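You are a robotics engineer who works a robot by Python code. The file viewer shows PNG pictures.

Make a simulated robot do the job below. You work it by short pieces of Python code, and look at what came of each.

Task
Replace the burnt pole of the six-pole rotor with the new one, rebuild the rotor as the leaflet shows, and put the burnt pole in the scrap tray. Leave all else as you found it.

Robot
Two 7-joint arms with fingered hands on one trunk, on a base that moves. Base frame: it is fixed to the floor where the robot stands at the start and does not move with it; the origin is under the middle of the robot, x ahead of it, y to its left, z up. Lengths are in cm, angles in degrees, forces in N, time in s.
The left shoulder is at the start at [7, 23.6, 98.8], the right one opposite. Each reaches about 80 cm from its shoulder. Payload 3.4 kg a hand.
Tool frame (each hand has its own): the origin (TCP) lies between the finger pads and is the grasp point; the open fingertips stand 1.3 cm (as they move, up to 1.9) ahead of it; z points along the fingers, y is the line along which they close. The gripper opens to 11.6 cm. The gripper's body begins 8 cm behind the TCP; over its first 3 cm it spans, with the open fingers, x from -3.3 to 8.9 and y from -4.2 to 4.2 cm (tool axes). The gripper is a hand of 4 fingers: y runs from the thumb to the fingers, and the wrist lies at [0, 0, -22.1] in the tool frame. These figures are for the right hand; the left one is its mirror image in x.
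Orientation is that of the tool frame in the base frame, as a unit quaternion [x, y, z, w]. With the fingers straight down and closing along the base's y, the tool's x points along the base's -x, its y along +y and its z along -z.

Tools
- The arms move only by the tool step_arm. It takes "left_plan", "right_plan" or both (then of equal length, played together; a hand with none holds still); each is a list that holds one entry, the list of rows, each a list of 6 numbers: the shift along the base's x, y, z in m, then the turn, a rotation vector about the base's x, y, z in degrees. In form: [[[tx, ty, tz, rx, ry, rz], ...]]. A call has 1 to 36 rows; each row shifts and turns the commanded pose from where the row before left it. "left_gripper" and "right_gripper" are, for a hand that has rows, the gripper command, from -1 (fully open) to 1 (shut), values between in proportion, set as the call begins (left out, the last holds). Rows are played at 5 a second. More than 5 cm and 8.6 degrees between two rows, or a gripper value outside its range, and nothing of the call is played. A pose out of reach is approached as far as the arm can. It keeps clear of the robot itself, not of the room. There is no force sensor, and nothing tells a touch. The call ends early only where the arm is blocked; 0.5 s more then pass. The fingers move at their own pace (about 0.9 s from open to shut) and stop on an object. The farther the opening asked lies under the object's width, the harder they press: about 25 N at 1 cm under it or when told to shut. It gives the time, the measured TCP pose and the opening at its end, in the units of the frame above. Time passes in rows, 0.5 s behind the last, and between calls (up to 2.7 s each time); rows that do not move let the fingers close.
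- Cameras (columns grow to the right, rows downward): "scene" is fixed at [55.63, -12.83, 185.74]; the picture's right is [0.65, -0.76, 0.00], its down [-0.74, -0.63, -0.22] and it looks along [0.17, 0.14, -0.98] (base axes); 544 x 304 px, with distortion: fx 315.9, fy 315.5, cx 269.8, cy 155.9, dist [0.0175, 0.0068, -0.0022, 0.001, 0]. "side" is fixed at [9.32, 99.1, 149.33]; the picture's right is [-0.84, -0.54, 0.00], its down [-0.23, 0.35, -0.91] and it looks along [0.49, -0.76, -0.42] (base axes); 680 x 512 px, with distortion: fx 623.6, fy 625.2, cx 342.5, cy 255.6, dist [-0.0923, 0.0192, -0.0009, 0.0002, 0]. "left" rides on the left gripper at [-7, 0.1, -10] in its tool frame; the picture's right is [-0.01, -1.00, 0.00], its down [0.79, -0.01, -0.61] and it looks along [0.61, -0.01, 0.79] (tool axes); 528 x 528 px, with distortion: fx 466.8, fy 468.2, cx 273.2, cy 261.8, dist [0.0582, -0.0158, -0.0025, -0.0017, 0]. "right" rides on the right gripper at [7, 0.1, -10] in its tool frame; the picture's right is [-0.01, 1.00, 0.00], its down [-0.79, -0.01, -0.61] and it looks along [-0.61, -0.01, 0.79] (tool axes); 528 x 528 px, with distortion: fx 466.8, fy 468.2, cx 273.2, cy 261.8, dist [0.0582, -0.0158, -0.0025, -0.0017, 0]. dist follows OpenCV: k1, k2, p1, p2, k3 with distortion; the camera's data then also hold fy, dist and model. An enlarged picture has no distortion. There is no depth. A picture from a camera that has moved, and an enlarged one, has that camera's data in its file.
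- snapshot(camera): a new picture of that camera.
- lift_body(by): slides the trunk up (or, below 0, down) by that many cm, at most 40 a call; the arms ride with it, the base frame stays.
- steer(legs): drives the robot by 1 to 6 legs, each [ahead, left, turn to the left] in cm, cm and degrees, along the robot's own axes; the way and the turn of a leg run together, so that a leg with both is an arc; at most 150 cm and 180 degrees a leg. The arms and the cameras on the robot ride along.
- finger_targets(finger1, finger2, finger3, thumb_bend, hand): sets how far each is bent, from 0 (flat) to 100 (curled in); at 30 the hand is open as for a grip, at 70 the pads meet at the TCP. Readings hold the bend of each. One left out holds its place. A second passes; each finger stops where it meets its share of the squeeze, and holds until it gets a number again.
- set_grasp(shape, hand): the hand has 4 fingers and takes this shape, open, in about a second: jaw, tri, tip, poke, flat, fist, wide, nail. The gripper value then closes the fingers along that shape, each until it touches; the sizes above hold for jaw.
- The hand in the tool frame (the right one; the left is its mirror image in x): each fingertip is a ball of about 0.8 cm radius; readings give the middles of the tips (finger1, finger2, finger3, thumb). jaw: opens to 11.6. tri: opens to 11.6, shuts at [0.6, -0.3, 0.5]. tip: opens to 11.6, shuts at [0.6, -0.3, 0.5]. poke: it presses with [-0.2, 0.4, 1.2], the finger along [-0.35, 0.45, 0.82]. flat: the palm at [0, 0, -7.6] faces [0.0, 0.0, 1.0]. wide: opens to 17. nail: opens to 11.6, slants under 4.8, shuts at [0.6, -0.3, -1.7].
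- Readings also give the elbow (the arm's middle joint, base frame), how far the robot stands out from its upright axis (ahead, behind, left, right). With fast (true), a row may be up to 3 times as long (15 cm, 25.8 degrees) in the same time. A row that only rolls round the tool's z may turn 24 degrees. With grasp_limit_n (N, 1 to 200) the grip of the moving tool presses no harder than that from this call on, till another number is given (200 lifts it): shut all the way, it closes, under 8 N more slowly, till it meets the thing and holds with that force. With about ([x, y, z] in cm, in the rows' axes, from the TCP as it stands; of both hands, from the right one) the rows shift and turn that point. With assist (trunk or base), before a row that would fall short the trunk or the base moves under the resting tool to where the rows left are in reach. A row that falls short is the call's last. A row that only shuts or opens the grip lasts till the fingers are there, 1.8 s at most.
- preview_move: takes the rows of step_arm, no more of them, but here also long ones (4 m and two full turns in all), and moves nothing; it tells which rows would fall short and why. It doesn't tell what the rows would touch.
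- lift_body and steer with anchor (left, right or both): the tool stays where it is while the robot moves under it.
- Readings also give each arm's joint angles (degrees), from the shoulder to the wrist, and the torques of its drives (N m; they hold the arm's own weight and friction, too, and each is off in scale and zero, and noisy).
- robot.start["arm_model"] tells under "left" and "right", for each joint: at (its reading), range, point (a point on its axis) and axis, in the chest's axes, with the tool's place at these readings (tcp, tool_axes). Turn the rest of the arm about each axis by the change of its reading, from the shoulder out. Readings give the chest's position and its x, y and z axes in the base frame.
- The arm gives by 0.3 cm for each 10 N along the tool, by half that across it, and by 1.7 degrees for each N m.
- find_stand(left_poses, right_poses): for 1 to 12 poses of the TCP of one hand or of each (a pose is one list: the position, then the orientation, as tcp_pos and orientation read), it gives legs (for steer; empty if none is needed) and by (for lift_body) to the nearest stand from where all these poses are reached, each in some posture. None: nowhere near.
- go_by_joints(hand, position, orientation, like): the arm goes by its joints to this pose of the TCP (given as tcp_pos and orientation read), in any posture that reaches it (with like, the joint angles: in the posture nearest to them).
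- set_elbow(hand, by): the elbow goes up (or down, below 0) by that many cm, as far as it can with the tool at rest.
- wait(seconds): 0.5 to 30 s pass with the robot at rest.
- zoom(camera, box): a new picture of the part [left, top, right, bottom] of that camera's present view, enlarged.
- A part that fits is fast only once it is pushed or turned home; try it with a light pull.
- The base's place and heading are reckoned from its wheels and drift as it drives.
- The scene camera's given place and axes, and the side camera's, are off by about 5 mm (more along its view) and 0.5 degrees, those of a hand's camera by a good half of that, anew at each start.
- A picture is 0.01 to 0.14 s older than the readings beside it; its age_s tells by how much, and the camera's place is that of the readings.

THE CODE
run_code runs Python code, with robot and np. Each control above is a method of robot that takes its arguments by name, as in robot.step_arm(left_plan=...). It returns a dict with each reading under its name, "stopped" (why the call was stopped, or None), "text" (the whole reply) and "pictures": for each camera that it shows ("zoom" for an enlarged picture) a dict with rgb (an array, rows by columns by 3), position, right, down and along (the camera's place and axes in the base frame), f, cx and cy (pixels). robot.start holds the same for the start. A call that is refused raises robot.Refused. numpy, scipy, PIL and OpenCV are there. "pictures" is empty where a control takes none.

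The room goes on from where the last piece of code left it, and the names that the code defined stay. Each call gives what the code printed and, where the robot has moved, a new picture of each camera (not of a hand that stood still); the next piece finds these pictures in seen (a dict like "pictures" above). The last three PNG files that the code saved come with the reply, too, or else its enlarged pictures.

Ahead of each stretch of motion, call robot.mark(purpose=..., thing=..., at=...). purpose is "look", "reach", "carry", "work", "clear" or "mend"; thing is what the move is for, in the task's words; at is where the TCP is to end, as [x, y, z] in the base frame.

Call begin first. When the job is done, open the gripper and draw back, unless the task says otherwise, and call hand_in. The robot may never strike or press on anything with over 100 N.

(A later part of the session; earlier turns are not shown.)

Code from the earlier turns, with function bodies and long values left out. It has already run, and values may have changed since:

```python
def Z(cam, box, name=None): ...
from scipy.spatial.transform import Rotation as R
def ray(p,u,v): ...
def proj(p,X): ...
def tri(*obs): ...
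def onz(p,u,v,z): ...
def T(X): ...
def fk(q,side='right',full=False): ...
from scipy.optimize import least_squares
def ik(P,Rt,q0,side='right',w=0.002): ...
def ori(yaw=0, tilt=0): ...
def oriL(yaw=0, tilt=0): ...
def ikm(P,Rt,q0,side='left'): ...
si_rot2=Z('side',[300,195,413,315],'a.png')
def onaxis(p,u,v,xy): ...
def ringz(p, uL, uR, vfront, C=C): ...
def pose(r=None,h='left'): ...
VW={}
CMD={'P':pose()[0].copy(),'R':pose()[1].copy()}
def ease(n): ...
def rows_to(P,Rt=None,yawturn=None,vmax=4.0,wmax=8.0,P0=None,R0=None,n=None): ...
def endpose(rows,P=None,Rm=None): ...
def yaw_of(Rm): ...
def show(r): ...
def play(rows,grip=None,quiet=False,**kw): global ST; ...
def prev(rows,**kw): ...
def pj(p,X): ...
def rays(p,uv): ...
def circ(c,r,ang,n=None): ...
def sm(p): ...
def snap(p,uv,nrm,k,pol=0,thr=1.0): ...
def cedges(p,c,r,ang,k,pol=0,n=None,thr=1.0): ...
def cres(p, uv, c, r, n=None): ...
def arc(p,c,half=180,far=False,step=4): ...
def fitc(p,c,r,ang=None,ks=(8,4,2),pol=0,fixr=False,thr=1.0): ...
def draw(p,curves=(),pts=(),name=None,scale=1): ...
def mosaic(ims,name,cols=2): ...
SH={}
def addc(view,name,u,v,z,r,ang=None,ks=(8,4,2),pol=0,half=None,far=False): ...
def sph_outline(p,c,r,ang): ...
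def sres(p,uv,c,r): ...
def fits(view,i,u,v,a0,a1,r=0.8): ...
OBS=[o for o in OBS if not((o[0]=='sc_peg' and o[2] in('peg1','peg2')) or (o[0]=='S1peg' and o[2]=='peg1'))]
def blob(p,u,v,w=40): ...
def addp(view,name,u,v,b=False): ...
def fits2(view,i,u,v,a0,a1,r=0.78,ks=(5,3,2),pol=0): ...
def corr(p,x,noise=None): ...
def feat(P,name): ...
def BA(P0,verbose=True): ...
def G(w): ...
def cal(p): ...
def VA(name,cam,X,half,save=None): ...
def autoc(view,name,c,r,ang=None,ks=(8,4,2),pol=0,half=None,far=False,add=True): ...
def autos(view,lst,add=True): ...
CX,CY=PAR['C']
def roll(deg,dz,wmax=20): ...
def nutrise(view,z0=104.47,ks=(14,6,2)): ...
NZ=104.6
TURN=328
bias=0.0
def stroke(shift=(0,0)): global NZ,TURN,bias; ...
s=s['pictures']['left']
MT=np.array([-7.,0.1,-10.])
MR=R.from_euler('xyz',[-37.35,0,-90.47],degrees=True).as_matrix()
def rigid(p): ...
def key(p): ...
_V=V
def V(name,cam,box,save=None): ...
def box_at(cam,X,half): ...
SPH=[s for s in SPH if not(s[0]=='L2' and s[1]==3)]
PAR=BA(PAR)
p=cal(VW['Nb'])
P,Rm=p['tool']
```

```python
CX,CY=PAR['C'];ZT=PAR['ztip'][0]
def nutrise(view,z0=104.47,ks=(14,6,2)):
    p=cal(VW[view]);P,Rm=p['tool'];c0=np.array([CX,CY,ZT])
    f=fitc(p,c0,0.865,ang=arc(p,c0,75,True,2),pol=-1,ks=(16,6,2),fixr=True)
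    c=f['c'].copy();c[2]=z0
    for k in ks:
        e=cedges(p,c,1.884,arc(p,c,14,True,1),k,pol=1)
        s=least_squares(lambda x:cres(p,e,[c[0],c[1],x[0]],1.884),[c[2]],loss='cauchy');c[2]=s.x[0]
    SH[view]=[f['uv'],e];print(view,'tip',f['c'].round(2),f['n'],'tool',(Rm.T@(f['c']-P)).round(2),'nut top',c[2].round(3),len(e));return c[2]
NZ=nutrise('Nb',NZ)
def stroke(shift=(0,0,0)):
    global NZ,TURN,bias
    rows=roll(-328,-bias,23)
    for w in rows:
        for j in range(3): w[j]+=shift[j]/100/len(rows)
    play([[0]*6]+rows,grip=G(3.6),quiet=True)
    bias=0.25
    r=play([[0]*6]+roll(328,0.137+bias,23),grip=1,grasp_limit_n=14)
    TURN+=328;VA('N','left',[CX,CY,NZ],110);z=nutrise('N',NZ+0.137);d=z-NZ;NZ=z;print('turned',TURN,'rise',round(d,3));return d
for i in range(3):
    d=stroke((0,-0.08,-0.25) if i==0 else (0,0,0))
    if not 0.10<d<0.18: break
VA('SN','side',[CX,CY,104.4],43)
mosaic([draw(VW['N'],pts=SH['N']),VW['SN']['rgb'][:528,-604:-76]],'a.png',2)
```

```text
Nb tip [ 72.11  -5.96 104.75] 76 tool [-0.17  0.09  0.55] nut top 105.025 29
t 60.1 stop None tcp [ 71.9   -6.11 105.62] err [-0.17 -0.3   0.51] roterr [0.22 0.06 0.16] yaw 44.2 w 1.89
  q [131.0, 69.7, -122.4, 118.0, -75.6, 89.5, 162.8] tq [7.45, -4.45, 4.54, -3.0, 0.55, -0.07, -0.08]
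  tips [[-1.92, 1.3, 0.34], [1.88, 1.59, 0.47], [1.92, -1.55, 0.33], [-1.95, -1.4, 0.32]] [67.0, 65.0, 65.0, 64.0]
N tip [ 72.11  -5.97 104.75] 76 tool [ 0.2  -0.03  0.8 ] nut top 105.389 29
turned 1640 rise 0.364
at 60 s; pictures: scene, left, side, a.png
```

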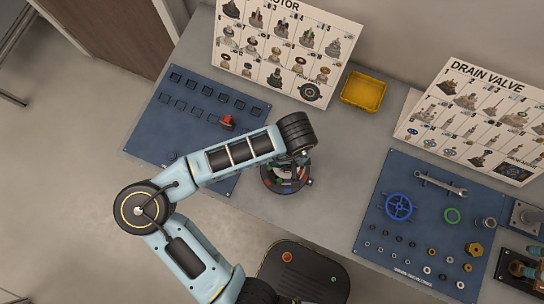

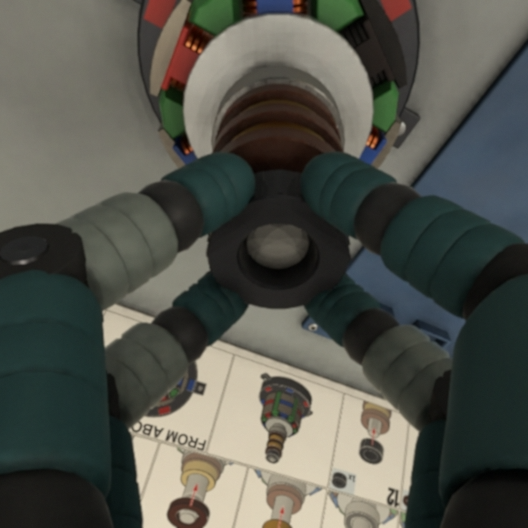

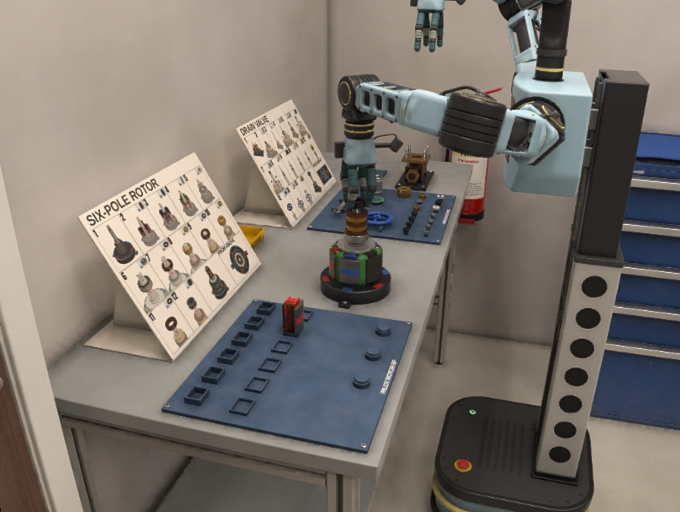

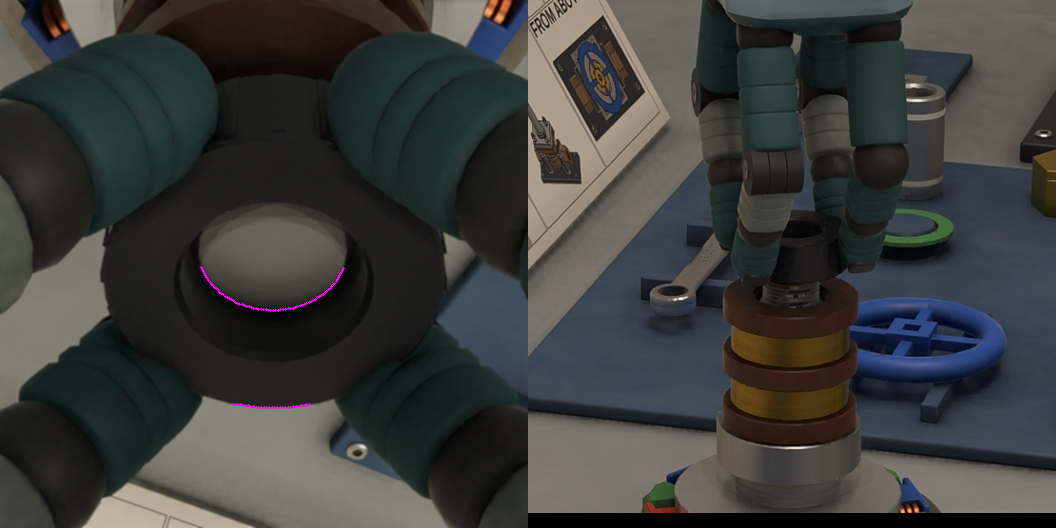

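```python
p=cal(VW['S1peg'])
for nm,uL,uR,v1,v2,v3,v4 in (('peg2',269,369,264,276,285,307),('peg3',196,304,429,442,451,475)):
    c=np.array(PAR[nm]);h=(p['position'][:2]-c);h/=np.linalg.norm(h);u=(uL+uR)/2
    rad=ringz(p,uL,uR,v3,c)[0]
    print(nm,rad,[round(onaxis(p,u,v,c+h*rr)[2],2) for v,rr in((v1,1.12),(v2,1.2),(v3,rad),(v4,rad))])
p=cal(VW['si_top']);C=np.array([CX,CY])
for n,uL,uR,v in [('nut top',304,437,93),('nut bot',304,437,135),('br3 top',288,452,143),('br3 bot',288,452,166),('brass2 bot',297,440,202),('br2 top',287,450,211),('br2 bot',287,450,233),('brass1 bot',297,439,268),('br1 top',286,448,277),('br1 bot',286,448,298),('bear top',279,454,304),('bear bot',279,454,347),('neck bot',303,429,373),('plate top',230,502,407),('plate bot',230,502,420)]:
    print(n,*ringz(p,uL,uR,v,C))
print('base',*ringz(cal(si_rot2),186,486,468,C))
tm=np.radians(16.5);m1=np.array([np.cos(tm),np.sin(tm)]);m2=np.array([-np.sin(tm),np.cos(tm)])
def M(a,b): return PAR['sNR']+a*m1+b*m2
def path(pts,Rt=None,v0=0.7,v1=0.6,vmax=4.2,acc=0.5,rad=3.0,rot=(0.12,0.85),P0=None,R0=None,turn=None):
    P0=CMD['P'] if P0 is None else P0;R0=CMD['R'] if R0 is None else R0
    W=[np.array(P0,float)]+[np.array(q,float) for q in pts];Q=[W[0]]
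    rads=rad if np.ndim(rad) else [rad]*len(W)
    for i in range(1,len(W)-1):
        a,b,c=W[i-1],W[i],W[i+1];la,lc=np.linalg.norm(a-b),np.linalg.norm(c-b)
        ra=min(rads[i-1],la*(0.9 if i==1 else .5));rc=min(rads[i-1]*2,lc*(0.9 if i==len(W)-2 else .5)) if i==1 else min(rads[i-1],lc*(0.9 if i==len(W)-2 else .5))
        A=b+(a-b)/la*ra;Cc=b+(c-b)/lc*rc
        for t in np.linspace(0,1,15): Q.append((1-t)**2*A+2*t*(1-t)*b+t*t*Cc)
    Q.append(W[-1]);Q=np.array(Q);s=np.r_[0,np.cumsum(np.linalg.norm(np.diff(Q,axis=0),axis=1)+1e-9)];L=s[-1]
    rv=np.array([0,0,turn],float) if turn is not None else np.zeros(3) if Rt is None else R.from_matrix(Rt@R0.T).as_rotvec(degrees=True)
    ss=np.linspace(0,L,2000);x=np.clip((ss/L-rot[0])/(rot[1]-rot[0]),0,1);fr=0.5*x+0.5*(3*x*x-2*x**3)
    v=np.minimum(vmax,np.minimum(v0+acc*ss,v1+acc*(L-ss)))
    dt=np.maximum(np.diff(ss)/v[1:],np.diff(fr)*np.linalg.norm(rv)/8.0);tt=np.r_[0,np.cumsum(dt)]
    n=int(np.ceil(tt[-1]));sk=np.interp(np.linspace(0,tt[-1],n+1),tt,ss)
    X=np.stack([np.interp(sk,s,Q[:,j]) for j in range(3)],1);F=np.interp(sk,ss,fr)
    return [list(np.r_[d/100,rv*k]) for d,k in zip(np.diff(X,axis=0),np.diff(F))]
CMD['P']=CMD['P']+[-0.05,-0.2,0.3]
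SPOT={'nut':M(11.5,2.3),'brass2':M(11.5,8.8),'brass1':M(11.5,15.3),'bearing':M(11.5,22)}
print(SPOT,CMD)
xy=SPOT['nut'];P=CMD['P']
rows=path([[P[0],P[1],109.5],[*xy,106],[*xy,89.0]],Rt=oriL(16.5),rad=[2,6]);print(len(rows));prev(rows);
```

```text
peg2 1.5 [np.float64(86.94), np.float64(86.57), np.float64(86.45), np.float64(85.68)]
peg3 1.52 [np.float64(86.96), np.float64(86.59), np.float64(86.52), np.float64(85.71)]
nut top 1.94 104.46
nut bot 1.95 103.17
br3 top 2.41 103.1
br3 bot 2.41 102.4
brass2 bot 2.11 101.16
br2 top 2.41 101.0
br2 bot 2.41 100.31
brass1 bot 2.11 99.09
br1 top 2.41 98.93
br1 bot 2.41 98.27
bear top 2.61 98.16
bear bot 2.62 96.8
neck bot 1.89 95.64
plate top 4.1 95.53
plate bot 4.1 95.12
base 7.85 85.04
{'nut': array([65.00065032,  8.15046739]), 'brass2': array([63.15455058, 14.38279566]), 'brass1': array([61.30845084, 20.61512394]), 'bearing': array([59.40554803, 27.03921616])} {'P': array([ 72.01763715,  -6.01337703, 105.408     ]), 'R': array([[ 0.71933561,  0.69464668,  0.00471781],
       [ 0.69466044, -0.71933403, -0.0023306 ],
       [ 0.00177474,  0.00495376, -0.99998616]])}
13
every row is in reach
left fingertips at the last pose, as now bent (base frame): [[63.5, 6.3, 88.8], [67.3, 7.1, 88.8], [66.3, 10.2, 88.8], [62.8, 8.9, 88.9]]
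at 60 s; pictures: scene, side
```

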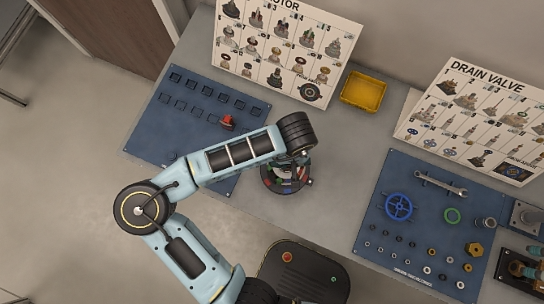

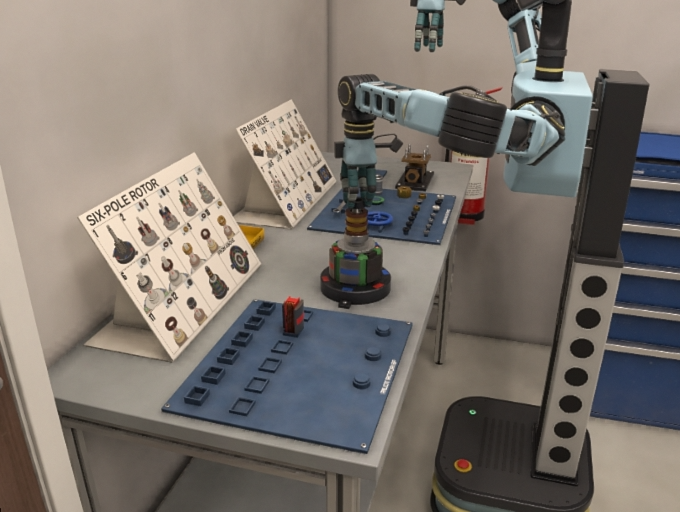

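```python
ZM=85.68
robot.mark(purpose='carry',thing='rotor nut',at=[*xy,87.1])
rows=path([[P[0],P[1],109.5],[*xy,106],[*xy,87.12]],Rt=oriL(16.5),rad=[2,6],v0=0.5,v1=0.35);print(len(rows))
r=play(rows)
VA('Ln','left',[*xy,87],120);VA('Sn','side',[*xy,87],43);VA('Stop','side',[CX,CY,102.5],43);VA('Ctop','scene',[CX,CY,103],26)
mosaic([VW['Ln']['rgb'],VW['Sn']['rgb'][:528,-604:-76],VW['Stop']['rgb'][:528,-604:-76],VW['Ctop']['rgb'][:,:528]],'a.png',2)
```

```text
15
t 63.5 stop None tcp [64.86  8.2  87.22] err [-0.14  0.05  0.1 ] roterr [0.32 0.16 0.52] yaw 17.0 w 1.88
  q [110.5, 89.9, -130.4, 107.1, -96.4, 71.0, 109.5] tq [5.4, -3.61, 5.04, -2.07, 0.02, -0.18, -0.12]
  tips [[-1.9, 1.31, 0.31], [1.93, 1.47, 0.44], [1.92, -1.55, 0.33], [-1.99, -1.3, 0.18]] [67.0, 65.0, 65.0, 64.0]
at 64 s; pictures: scene, left, side, a.png
```

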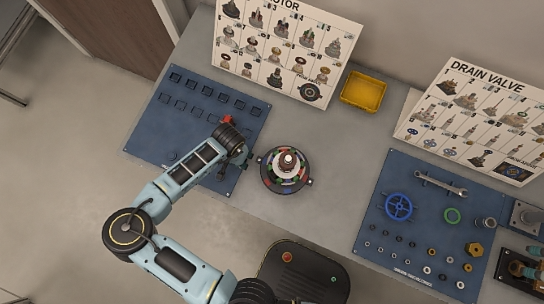

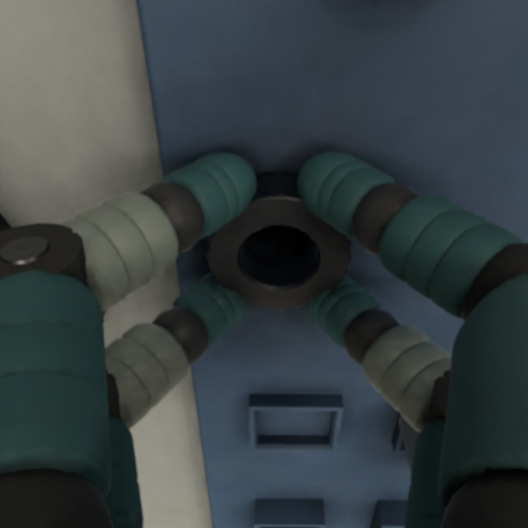

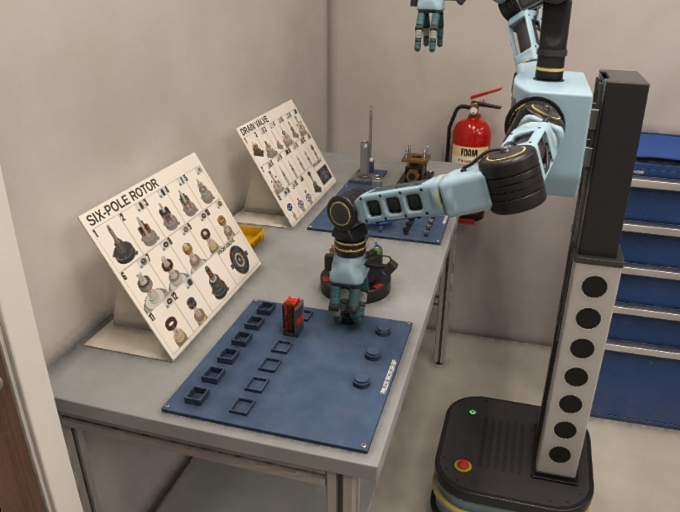

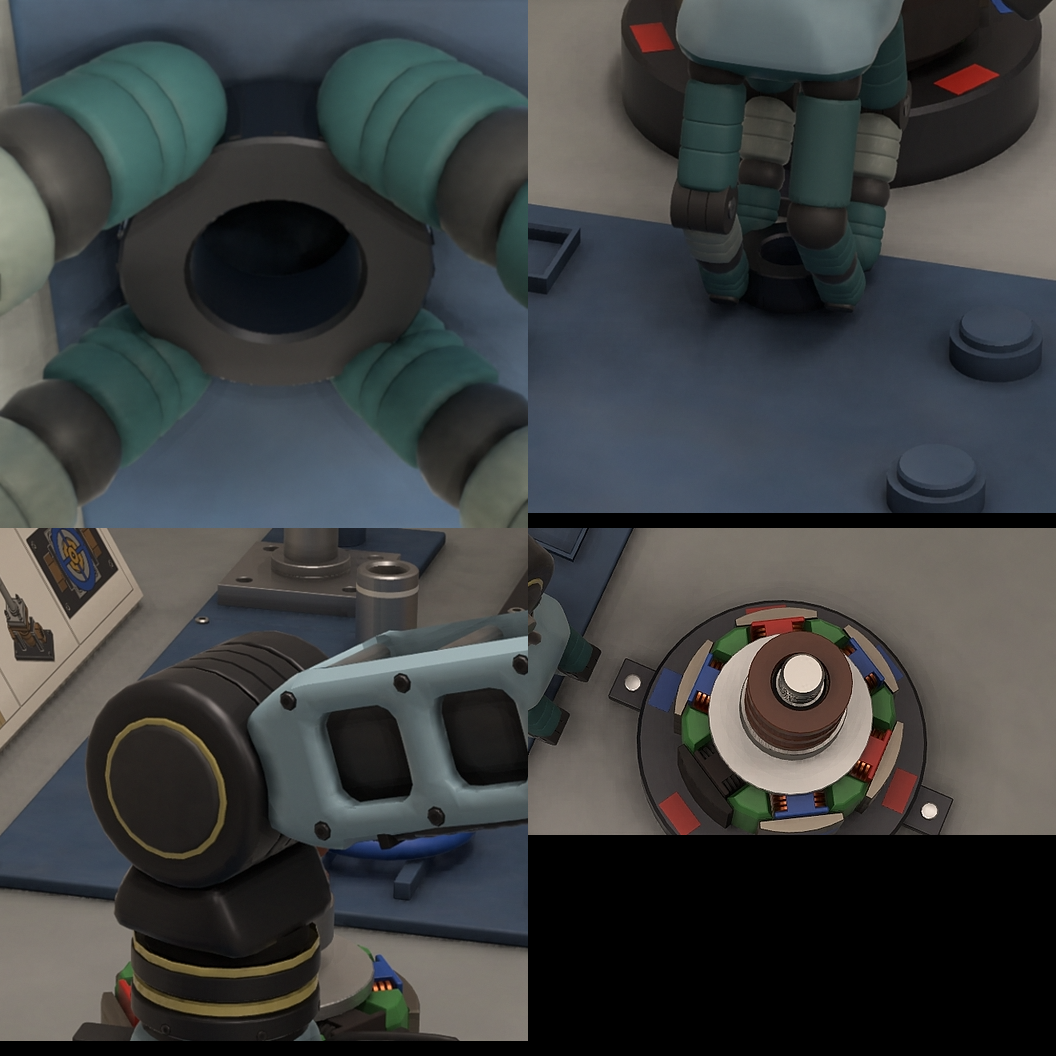

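```python
Z0=[[0]*6]
PUT={'nut':pose()[0].copy()}
YR=16.5
def goto_rotor(z,w,thing,yaw=YR,hop=108.5,dxy=(0,0),pre=None):
    P=CMD['P'];robot.mark(purpose='reach',thing=thing,at=[CX,CY,z])
    x,y=CX+dxy[0],CY+dxy[1]
    rows=Z0+path([[P[0],P[1],hop-2],[x,y,hop+1.5],[x,y,z]],Rt=oriL(yaw),rad=[8,2.5],v0=0.9,v1=0.5)
    return play(rows,grip=G(w))
def tipcheck(name,z=None,save=None):
    VA(name,'left',[CX,CY,ZT-0.5],135);p=cal(VW[name]);P,Rm=p['tool'];c0=np.array([CX,CY,ZT])
    f=fitc(p,c0,0.865,pol=-1,ks=(20,8,3));s=least_squares(lambda x:cres(p,f['uv'],x,0.865),f['c']);SH[name]=[f['uv']]
    print(name,'tip',f['c'].round(2),round(f['r'],3),f['n'],'by size',s.x.round(2),'-> true tcp',(P+c0-f['c']).round(2),'avg read',P.round(2));return P+c0-f['c']
r=goto_rotor(103.25,5.4,'top brown ring')
tipcheck('B3');VA('S','side',[CX,CY,102.5],43);VA('Snut','side',[*SPOT['nut'],86.5],43)
mosaic([draw(VW['B3'],pts=SH['B3']),VW['S']['rgb'][:528,-604:-76],VW['Snut']['rgb'][:528,-604:-76]],'a.png',2)
```

```text
t 67.7 stop None tcp [ 72.14  -6.04 103.64] err [ 0.03 -0.03  0.39] roterr [-0.03  0.23 -0.06] yaw 16.4 w 5.5
  q [116.7, 71.5, -109.6, 117.9, -80.0, 91.5, 135.8] tq [7.56, -2.55, 4.58, -3.0, -0.02, -0.27, -0.2]
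  tips [[-1.9, 3.45, 0.48], [1.91, 3.49, 0.46], [1.99, -3.63, 0.37], [-1.87, -3.5, 0.46]] [51.0, 51.0, 51.0, 51.0]
B3 tip [ 72.23  -5.98 104.75] 0.865 62 by size [ 72.23  -5.98 104.74] -> true tcp [ 72.12  -6.11 103.64] avg read [ 72.23  -6.08 103.64]
at 68 s; pictures: scene, left, side, a.png
```

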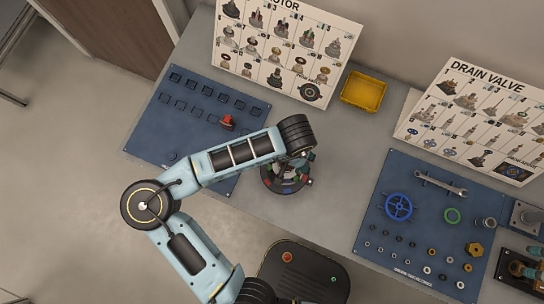

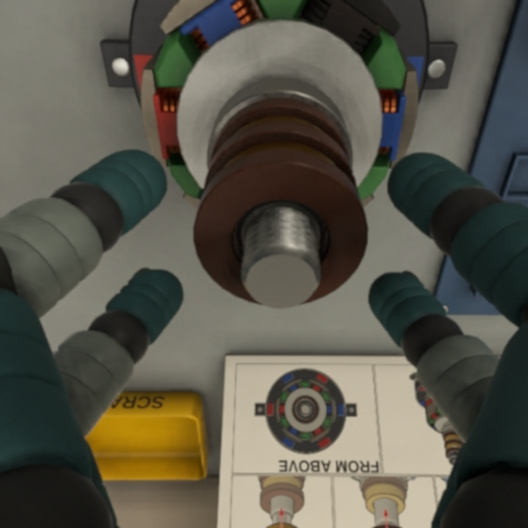

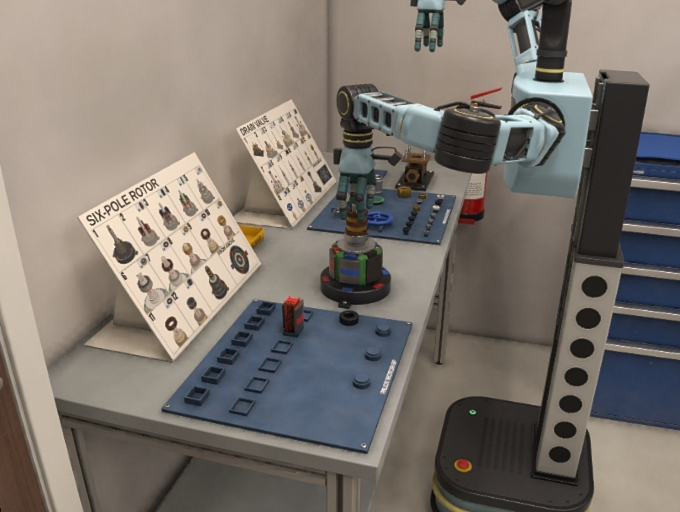

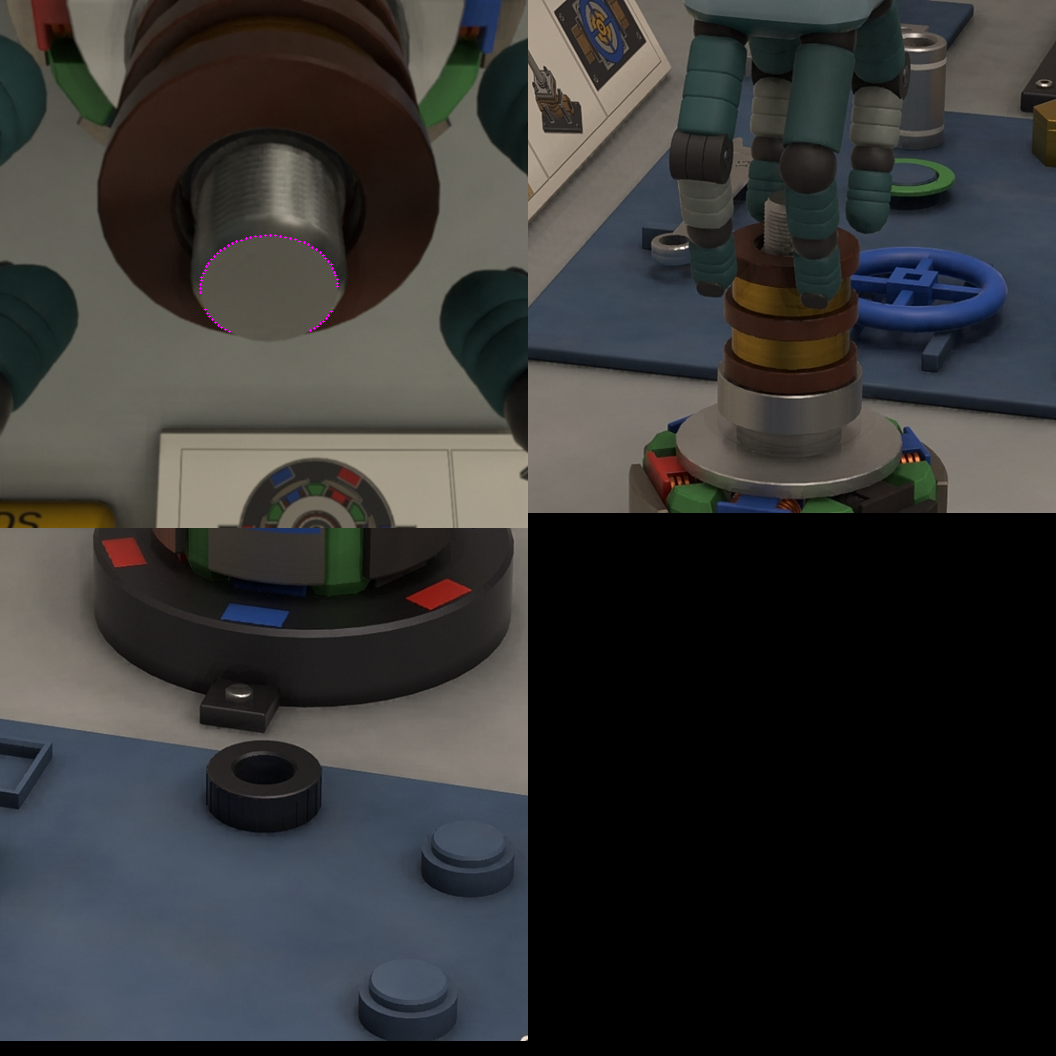

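```python
r=play(rows_to(CMD['P']+[0,0.08,-0.42],n=2),quiet=True)
r=play(Z0,grip=1,grasp_limit_n=10)
tipcheck('B3g');VA('S','side',[CX,CY,102.5],43)
mosaic([draw(VW['B3g'],pts=SH['B3g']),VW['S']['rgb'][:528,-604:-76]],'a.png',2)
```

```text
t 70.1 stop None tcp [ 72.05  -5.93 103.11] err [-0.06 -0.    0.28] roterr [-0.03  0.23 -0.06] yaw 16.4 w 3.01
  q [116.1, 71.8, -109.9, 118.1, -80.6, 90.9, 135.7] tq [8.0, -2.91, 4.71, -2.83, 0.09, -0.16, -0.17]
  tips [[-1.86, 2.3, 0.41], [1.86, 2.25, 0.44], [1.91, -2.33, 0.38], [-1.92, -2.17, 0.41]] [60.0, 59.0, 60.0, 60.0]
B3g tip [ 72.05  -5.94 104.75] 0.861 63 by size [ 72.08  -5.93 104.71] -> true tcp [ 72.13  -6.01 103.09] avg read [ 72.06  -5.94 103.09]
at 70 s; pictures: scene, left, side, a.png
```

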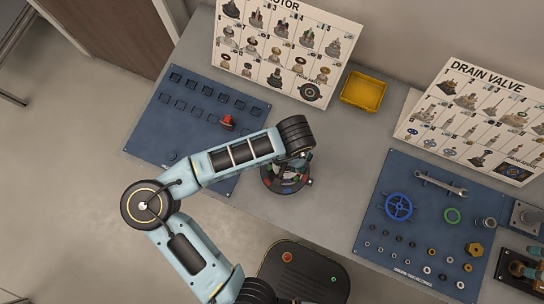

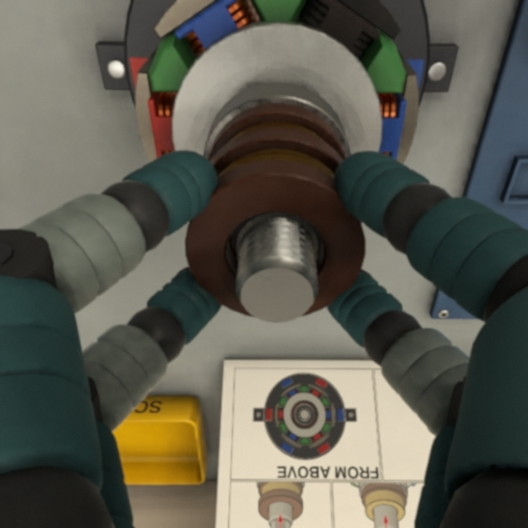

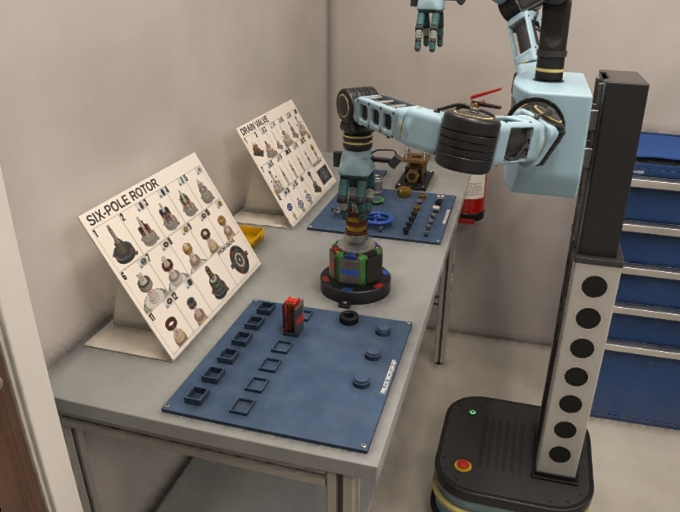

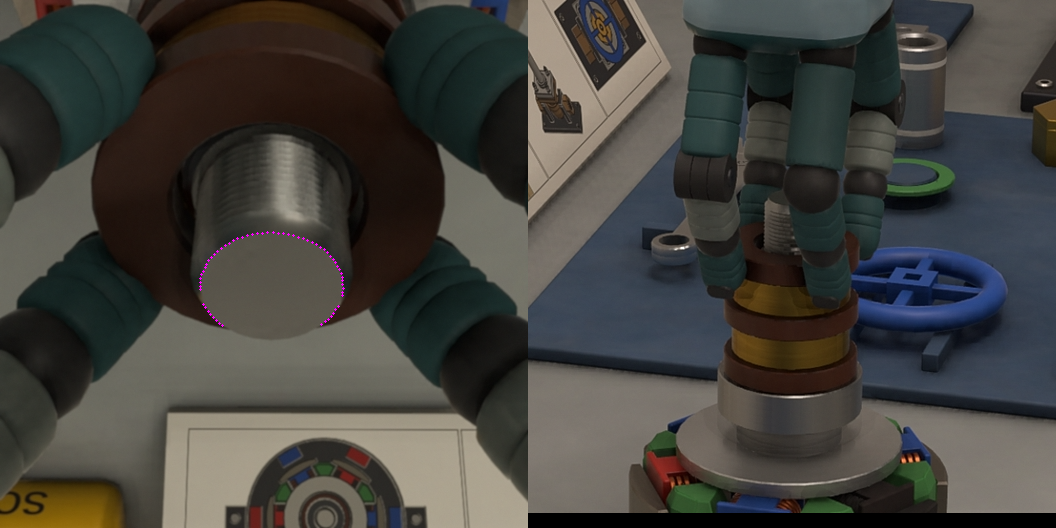

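```python
def off_rotor(xy,z,thing,zend,top=108.6,yaw=YR,vs=0.7):
    P=CMD['P'];robot.mark(purpose='carry',thing=thing,at=[*xy,zend])
    return play(path([[P[0],P[1],top+1.5],[*xy,top-3],[*xy,z]],Rt=oriL(yaw),rad=[2,6],v0=vs,v1=0.5,acc=0.4,rot=(0.3,0.85)))
r=off_rotor(PAR['peg1'],90.6,'top brown ring',87.2)
def held(name,r_out,ztool,r_in=None,half=150):
    P,Rm=pose();VA(name,'left',P+Rm@[0,0,0.8],half);p=cal(VW[name]);P,Rm=p['tool'];n=-Rm[:,2];c=P+Rm@[0,0,ztool]
    a0=np.degrees(np.arctan2(*(p['position']-c)[1::-1]))
    ang=a0+np.r_[np.arange(70,112,2.),np.arange(158,203,2.),np.arange(250,292,2.)]
    for k in (14,5,2.5):
        e=cedges(p,c,r_out,ang,k,n=n)
        s=least_squares(lambda x:np.r_[cres(p,e,x,r_out,n),((x-P)@Rm[:,2]-ztool)/0.1],c,loss='cauchy',f_scale=max(.7,k/5));c=s.x
    SH[name]=[e[np.abs(s.fun[:-1])<1.5]];t=Rm.T@(c-P);print(name,'held ring top in tool',t.round(3),len(SH[name][0]),len(e));return t
def pegsee(name,peg,half=150,r=1.12,z=86.95):
    p=cal(VW[name]);c=np.array([*PAR[peg],z]);f=fitc(p,c,r,ang=arc(p,c,100,False,3),ks=(10,4,2),fixr=True,thr=0.3);SH[name].append(f['uv'])
    print(peg,f['c'].round(2),f['n'],round(f['rms'],2));return f['c']
t=held('H',2.38,-0.06);c=pegsee('H','peg1');P,Rm=VW['H']['tool'];print('ring',(P+Rm@t).round(2),'corr',(c-(P+Rm@t)).round(2))
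VA('S','side',[*PAR['peg1'],88.5],43);VA('Stop','side',[CX,CY,102.5],43)
mosaic([draw(VW['H'],pts=SH['H']),VW['S']['rgb'][:528,-604:-76],VW['Stop']['rgb'][:528,-604:-76]],'a.png',2)
```

```text
t 73.8 stop None tcp [56.97  8.17 90.81] err [-0.15 -0.21  0.21] roterr [-0.03  0.23 -0.06] yaw 16.4 w 2.94
  q [109.8, 111.5, -119.4, 119.9, -101.7, 84.3, 101.5] tq [2.13, -3.16, 4.39, -1.39, 0.01, -0.2, -0.14]
  tips [[-1.95, 2.15, 0.46], [1.86, 2.25, 0.44], [1.87, -2.19, 0.34], [-1.95, -2.12, 0.39]] [60.0, 60.0, 60.0, 60.0]
H held ring top in tool [0.013 0.021 0.023] 65 65
peg1 [57.1   8.27 86.95] 28 0.66
ring [57.12  8.19 90.78] corr [-0.02  0.07 -3.83]
at 74 s; pictures: scene, left, side, a.png
```

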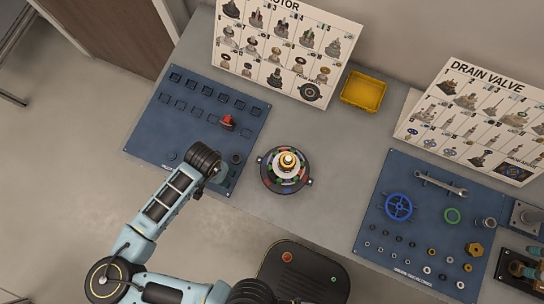

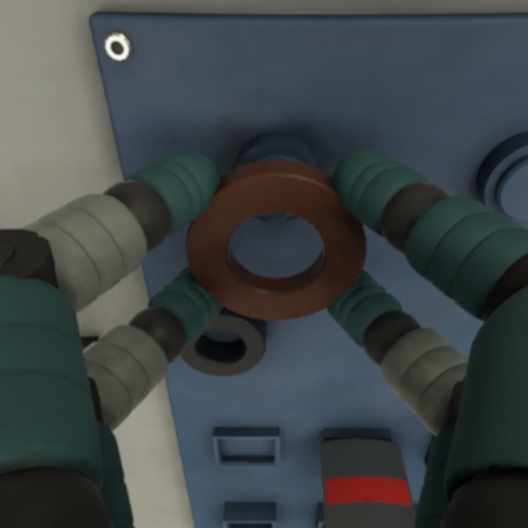

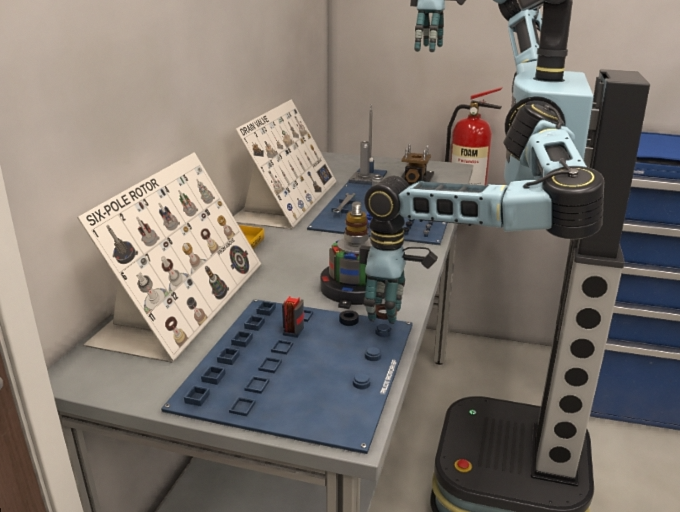

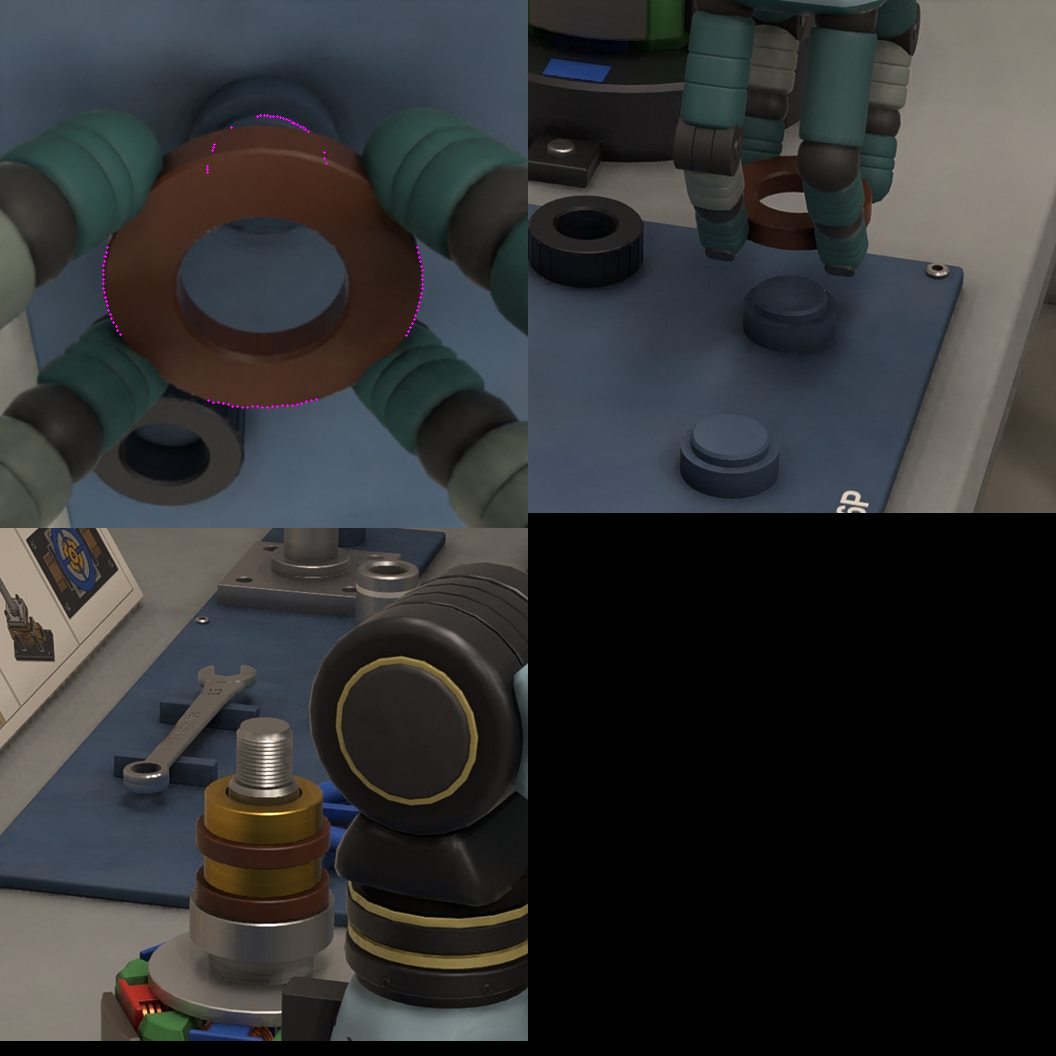

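```python
def pegsee(name,peg,save=None):
    c=np.array([*PAR[peg],ZM]);VA(name,'left',c+[0,0,0.8],62);p=cal(VW[name])
    f=fitc(p,c,1.5,ang=arc(p,c,55,False,2),ks=(22,8,3),fixr=True,thr=0.2,pol=1);SH[name]=[f['uv']]
    print(peg,f['c'].round(2),f['n'],round(f['rms'],2));A=np.arange(0,360,4.);x,y=f['c'][:2]
    q=dict(p);q['rgb']=np.clip(p['rgb']*1.8,0,255).astype(np.uint8)
    return f['c'],draw(q,curves=[circ([x,y,86.5],1.5,A),circ([x,y,86.95],1.12,A)],pts=SH[name])
c,im=pegsee('PG','peg1');ring=P+Rm@t;print('corr',(c-ring).round(2))
p=cal(VW['S']);A=np.arange(0,360,4.)
im2=draw(p,curves=[circ(ring,2.38,A),circ([*PAR['peg1'],86.95],1.12,A),circ([*PAR['peg1'],ZM],1.5,A)])
mosaic([im,im2[:528,-604:-76]],'a.png',2)
```

```text
peg1 [57.17  8.3  85.68] 17 0.59
corr [ 0.06  0.11 -5.1 ]
at 74 s; pictures: a.png
```

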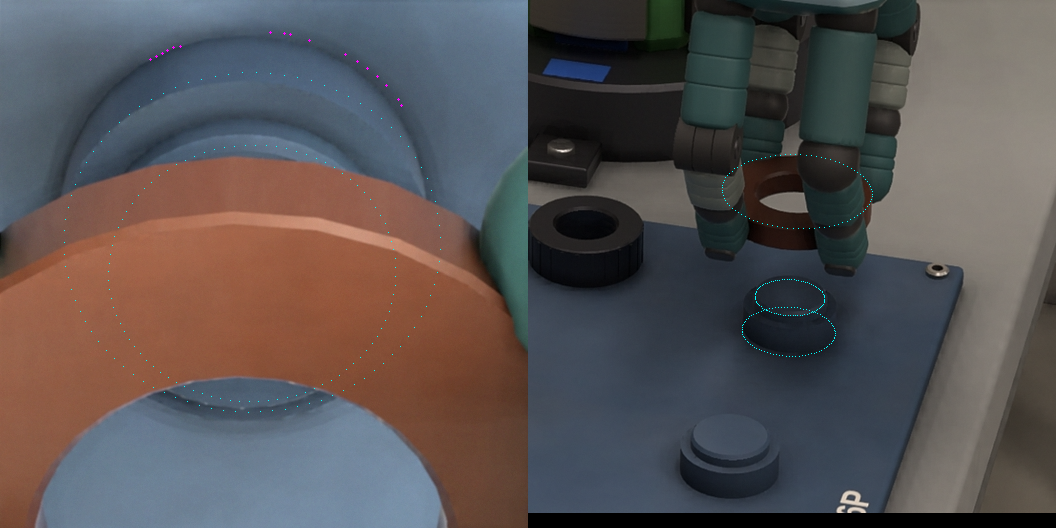

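```python
PAR['peg1']=np.array([57.2,8.25])
P=CMD['P']
r=play(path([[P[0]+0.08,P[1]+0.04,89.3],[P[0]+0.08,P[1]+0.04,87.1]],v0=1.0,v1=0.3,acc=0.3,rad=0.5))
t=held('H',2.38,0.0);VA('S','side',[*PAR['peg1'],87.5],43)
mosaic([draw(VW['H'],pts=SH['H']),VW['S']['rgb'][:528,-604:-76]],'a.png',2)
```

```text
t 75.6 stop None tcp [57.12  8.4  87.37] err [-0.08 -0.02  0.27] roterr [ 0.1   0.13 -0.06] yaw 16.4 w 2.9
  q [111.1, 109.7, -127.5, 117.0, -104.6, 77.9, 101.8] tq [1.4, -3.41, 3.27, -0.76, 0.18, -0.33, -0.09]
  tips [[-1.95, 2.15, 0.46], [1.9, 2.18, 0.36], [1.87, -2.19, 0.34], [-1.93, -2.2, 0.41]] [60.0, 60.0, 60.0, 60.0]
H held ring top in tool [ 0.005  0.001 -0.027] 63 63
at 76 s; pictures: scene, left, side, a.png
```

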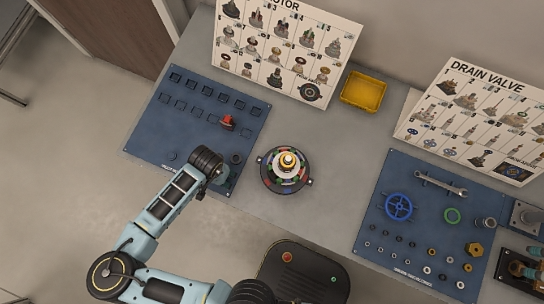

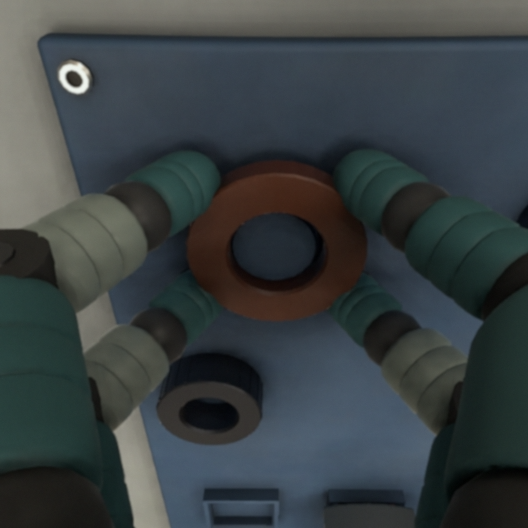

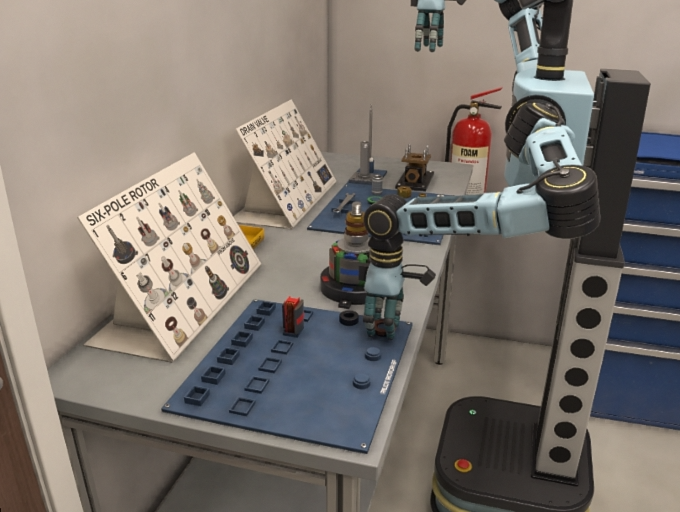

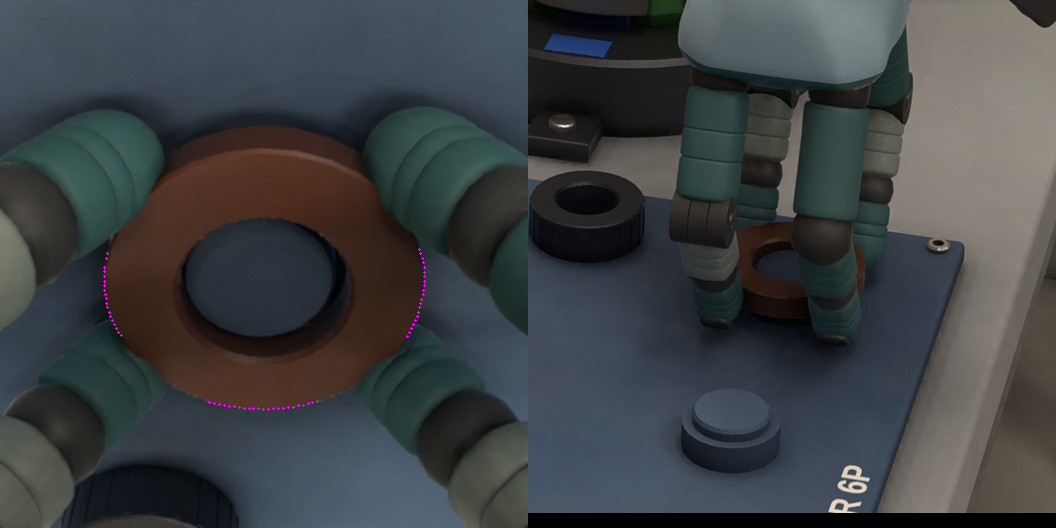

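```python
PUTC={'brown3':CMD['P'].copy()}
def take_rotor(thing,z,w,lim=10,dxy=(0,0.08),lag=0.33,ztol=0.15):
    goto_rotor(z-lag,w,thing,dxy=dxy)
    T_=tipcheck('T');d=np.array([CX,CY,z])-T_;print('off',d.round(2))
    assert np.abs(d).max()<0.6
    if np.hypot(*d[:2])>0.17 or abs(d[2])>ztol: play(rows_to(CMD['P']+d,n=1),quiet=True)
    play(Z0,grip=1,grasp_limit_n=lim)
    T_=tipcheck('T');VA('S','side',[CX,CY,z],43)
    mosaic([draw(VW['T'],pts=SH['T']),VW['S']['rgb'][:528,-604:-76]],'a.png',2);return T_
def tipcheck(name):
    VA(name,'left',[CX,CY,ZT-0.5],135);p=cal(VW[name]);P,Rm=p['tool'];c0=np.array([CX,CY,ZT])
    f=fitc(p,c0,0.865,ks=(20,8,3),fixr=True,ang=arc(p,c0,110,True,3));s=least_squares(lambda x:cres(p,f['uv'],x,0.865),f['c']);SH[name]=[f['uv']]
    T_=P+c0-s.x if abs(s.x[2]-ZT)<0.25 else P+c0-f['c']
    print(name,'tip',f['c'].round(2),f['n'],round(f['rms'],2),'by size',s.x.round(2),'-> true tcp',T_.round(2),'avg read',P.round(2));return T_
TG=take_rotor('upper brass ring',102.42,5.2)
```

```text
t 80.1 stop None tcp [ 72.08  -5.89 102.28] err [-0.03  0.04  0.19] roterr [-0.03  0.23 -0.06] yaw 16.4 w 5.27
  q [107.1, 72.5, -102.1, 118.1, -83.5, 91.5, 135.9] tq [7.52, -1.43, 4.34, -2.38, -0.01, -0.24, -0.14]
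  tips [[-1.92, 3.58, 0.39], [1.89, 3.36, 0.5], [1.83, -3.43, 0.56], [-1.88, -3.37, 0.47]] [52.0, 52.0, 52.0, 52.0]
T tip [ 72.03  -6.03 104.75] 60 0.47 by size [ 72.11  -6.   104.67] -> true tcp [ 72.19  -5.92 102.33] avg read [ 72.19  -5.92 102.25]
off [-0.08 -0.08  0.09]
t 82.0 stop None tcp [ 72.09  -5.88 102.26] err [-0.02  0.05  0.17] roterr [-0.03  0.23 -0.06] yaw 16.4 w 2.23
  q [107.1, 72.5, -102.1, 118.1, -83.5, 91.5, 135.9] tq [8.01, -2.57, 4.71, -2.95, 0.11, -0.11, -0.16]
  tips [[-1.88, 2.03, 0.5], [1.87, 1.84, 0.47], [1.87, -1.72, 0.44], [-1.88, -1.91, 0.48]] [61.0, 63.0, 64.0, 62.0]
T tip [ 72.04  -6.03 104.75] 67 0.46 by size [ 72.1   -6.01 104.69] -> true tcp [ 72.21  -5.91 102.29] avg read [ 72.19  -5.91 102.23]
at 82 s; pictures: scene, left, side, a.png
```

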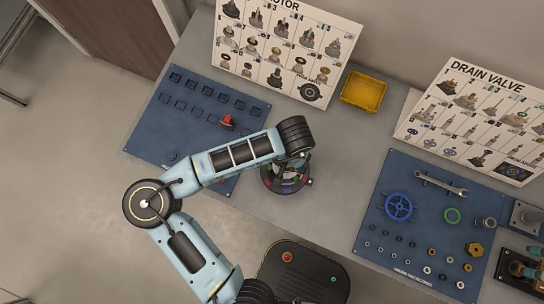

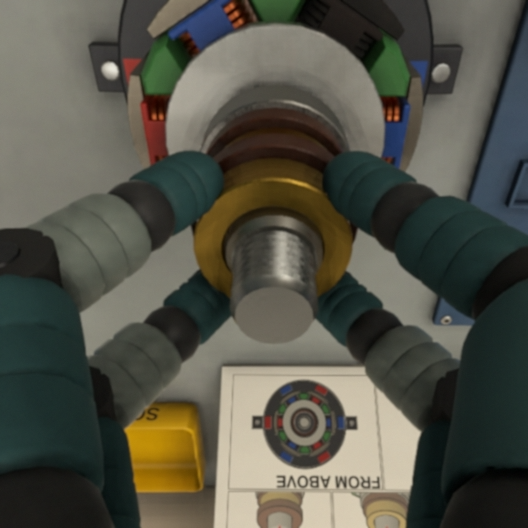

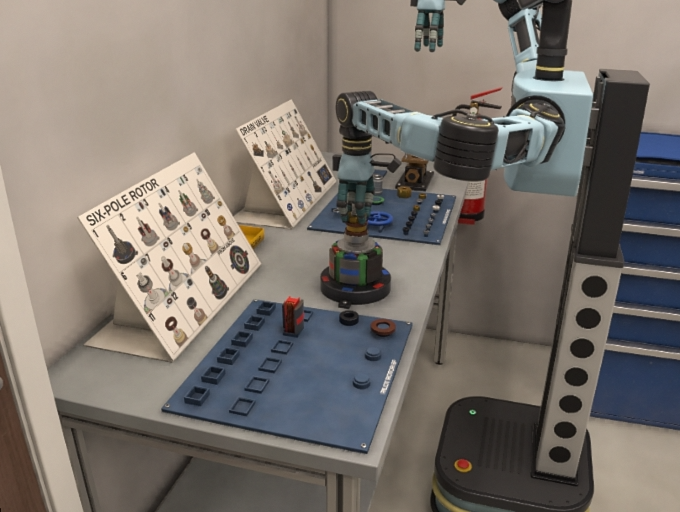

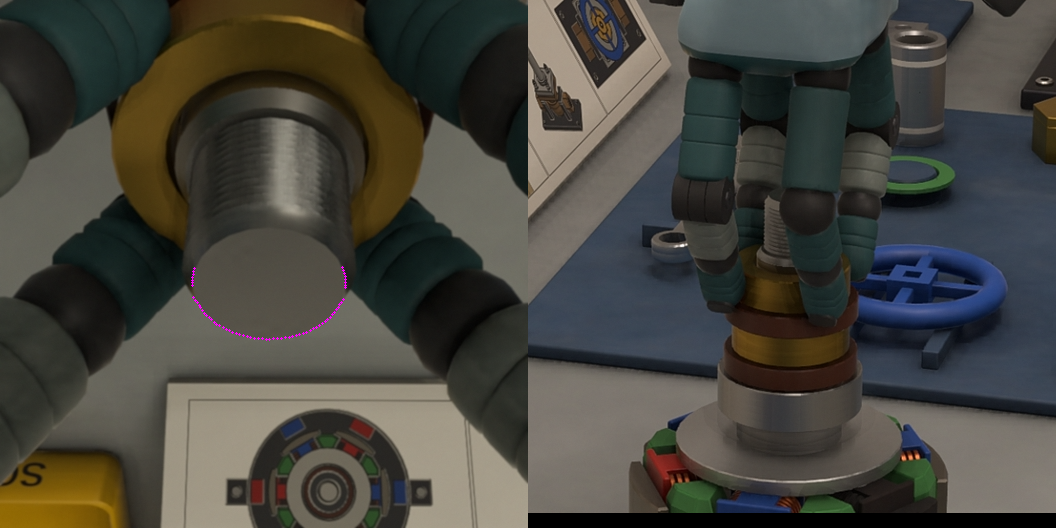

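```python
def putcheck(xy,r_out,zt):
    t=held('H',r_out,zt);VA('S','side',[*xy,87],43);P,Rm=VW['H']['tool'];print('part top at',(P+Rm@t).round(2))
    mosaic([draw(VW['H'],pts=SH['H']),VW['S']['rgb'][:528,-604:-76]],'a.png',2);return t
r=off_rotor(SPOT['brass2'],86.8,'upper brass ring',86.95)
putcheck(SPOT['brass2'],2.08,-0.04)
```

```text
t 86.0 stop None tcp [63.03 14.33 87.17] err [-0.12 -0.05  0.37] roterr [-0.02  0.11 -0.06] yaw 16.4 w 2.38
  q [90.2, 91.2, -109.8, 96.0, -92.2, 70.5, 96.0] tq [4.96, 0.38, 4.28, -2.67, 0.05, -0.15, -0.19]
  tips [[-1.9, 1.89, 0.42], [1.89, 1.78, 0.34], [1.9, -1.58, 0.42], [-1.89, -1.78, 0.4]] [62.0, 64.0, 65.0, 62.0]
H held ring top in tool [-0.101  0.105 -0.041] 59 64
part top at [63.02 14.16 87.23]
at 86 s; pictures: scene, left, side, a.png
```

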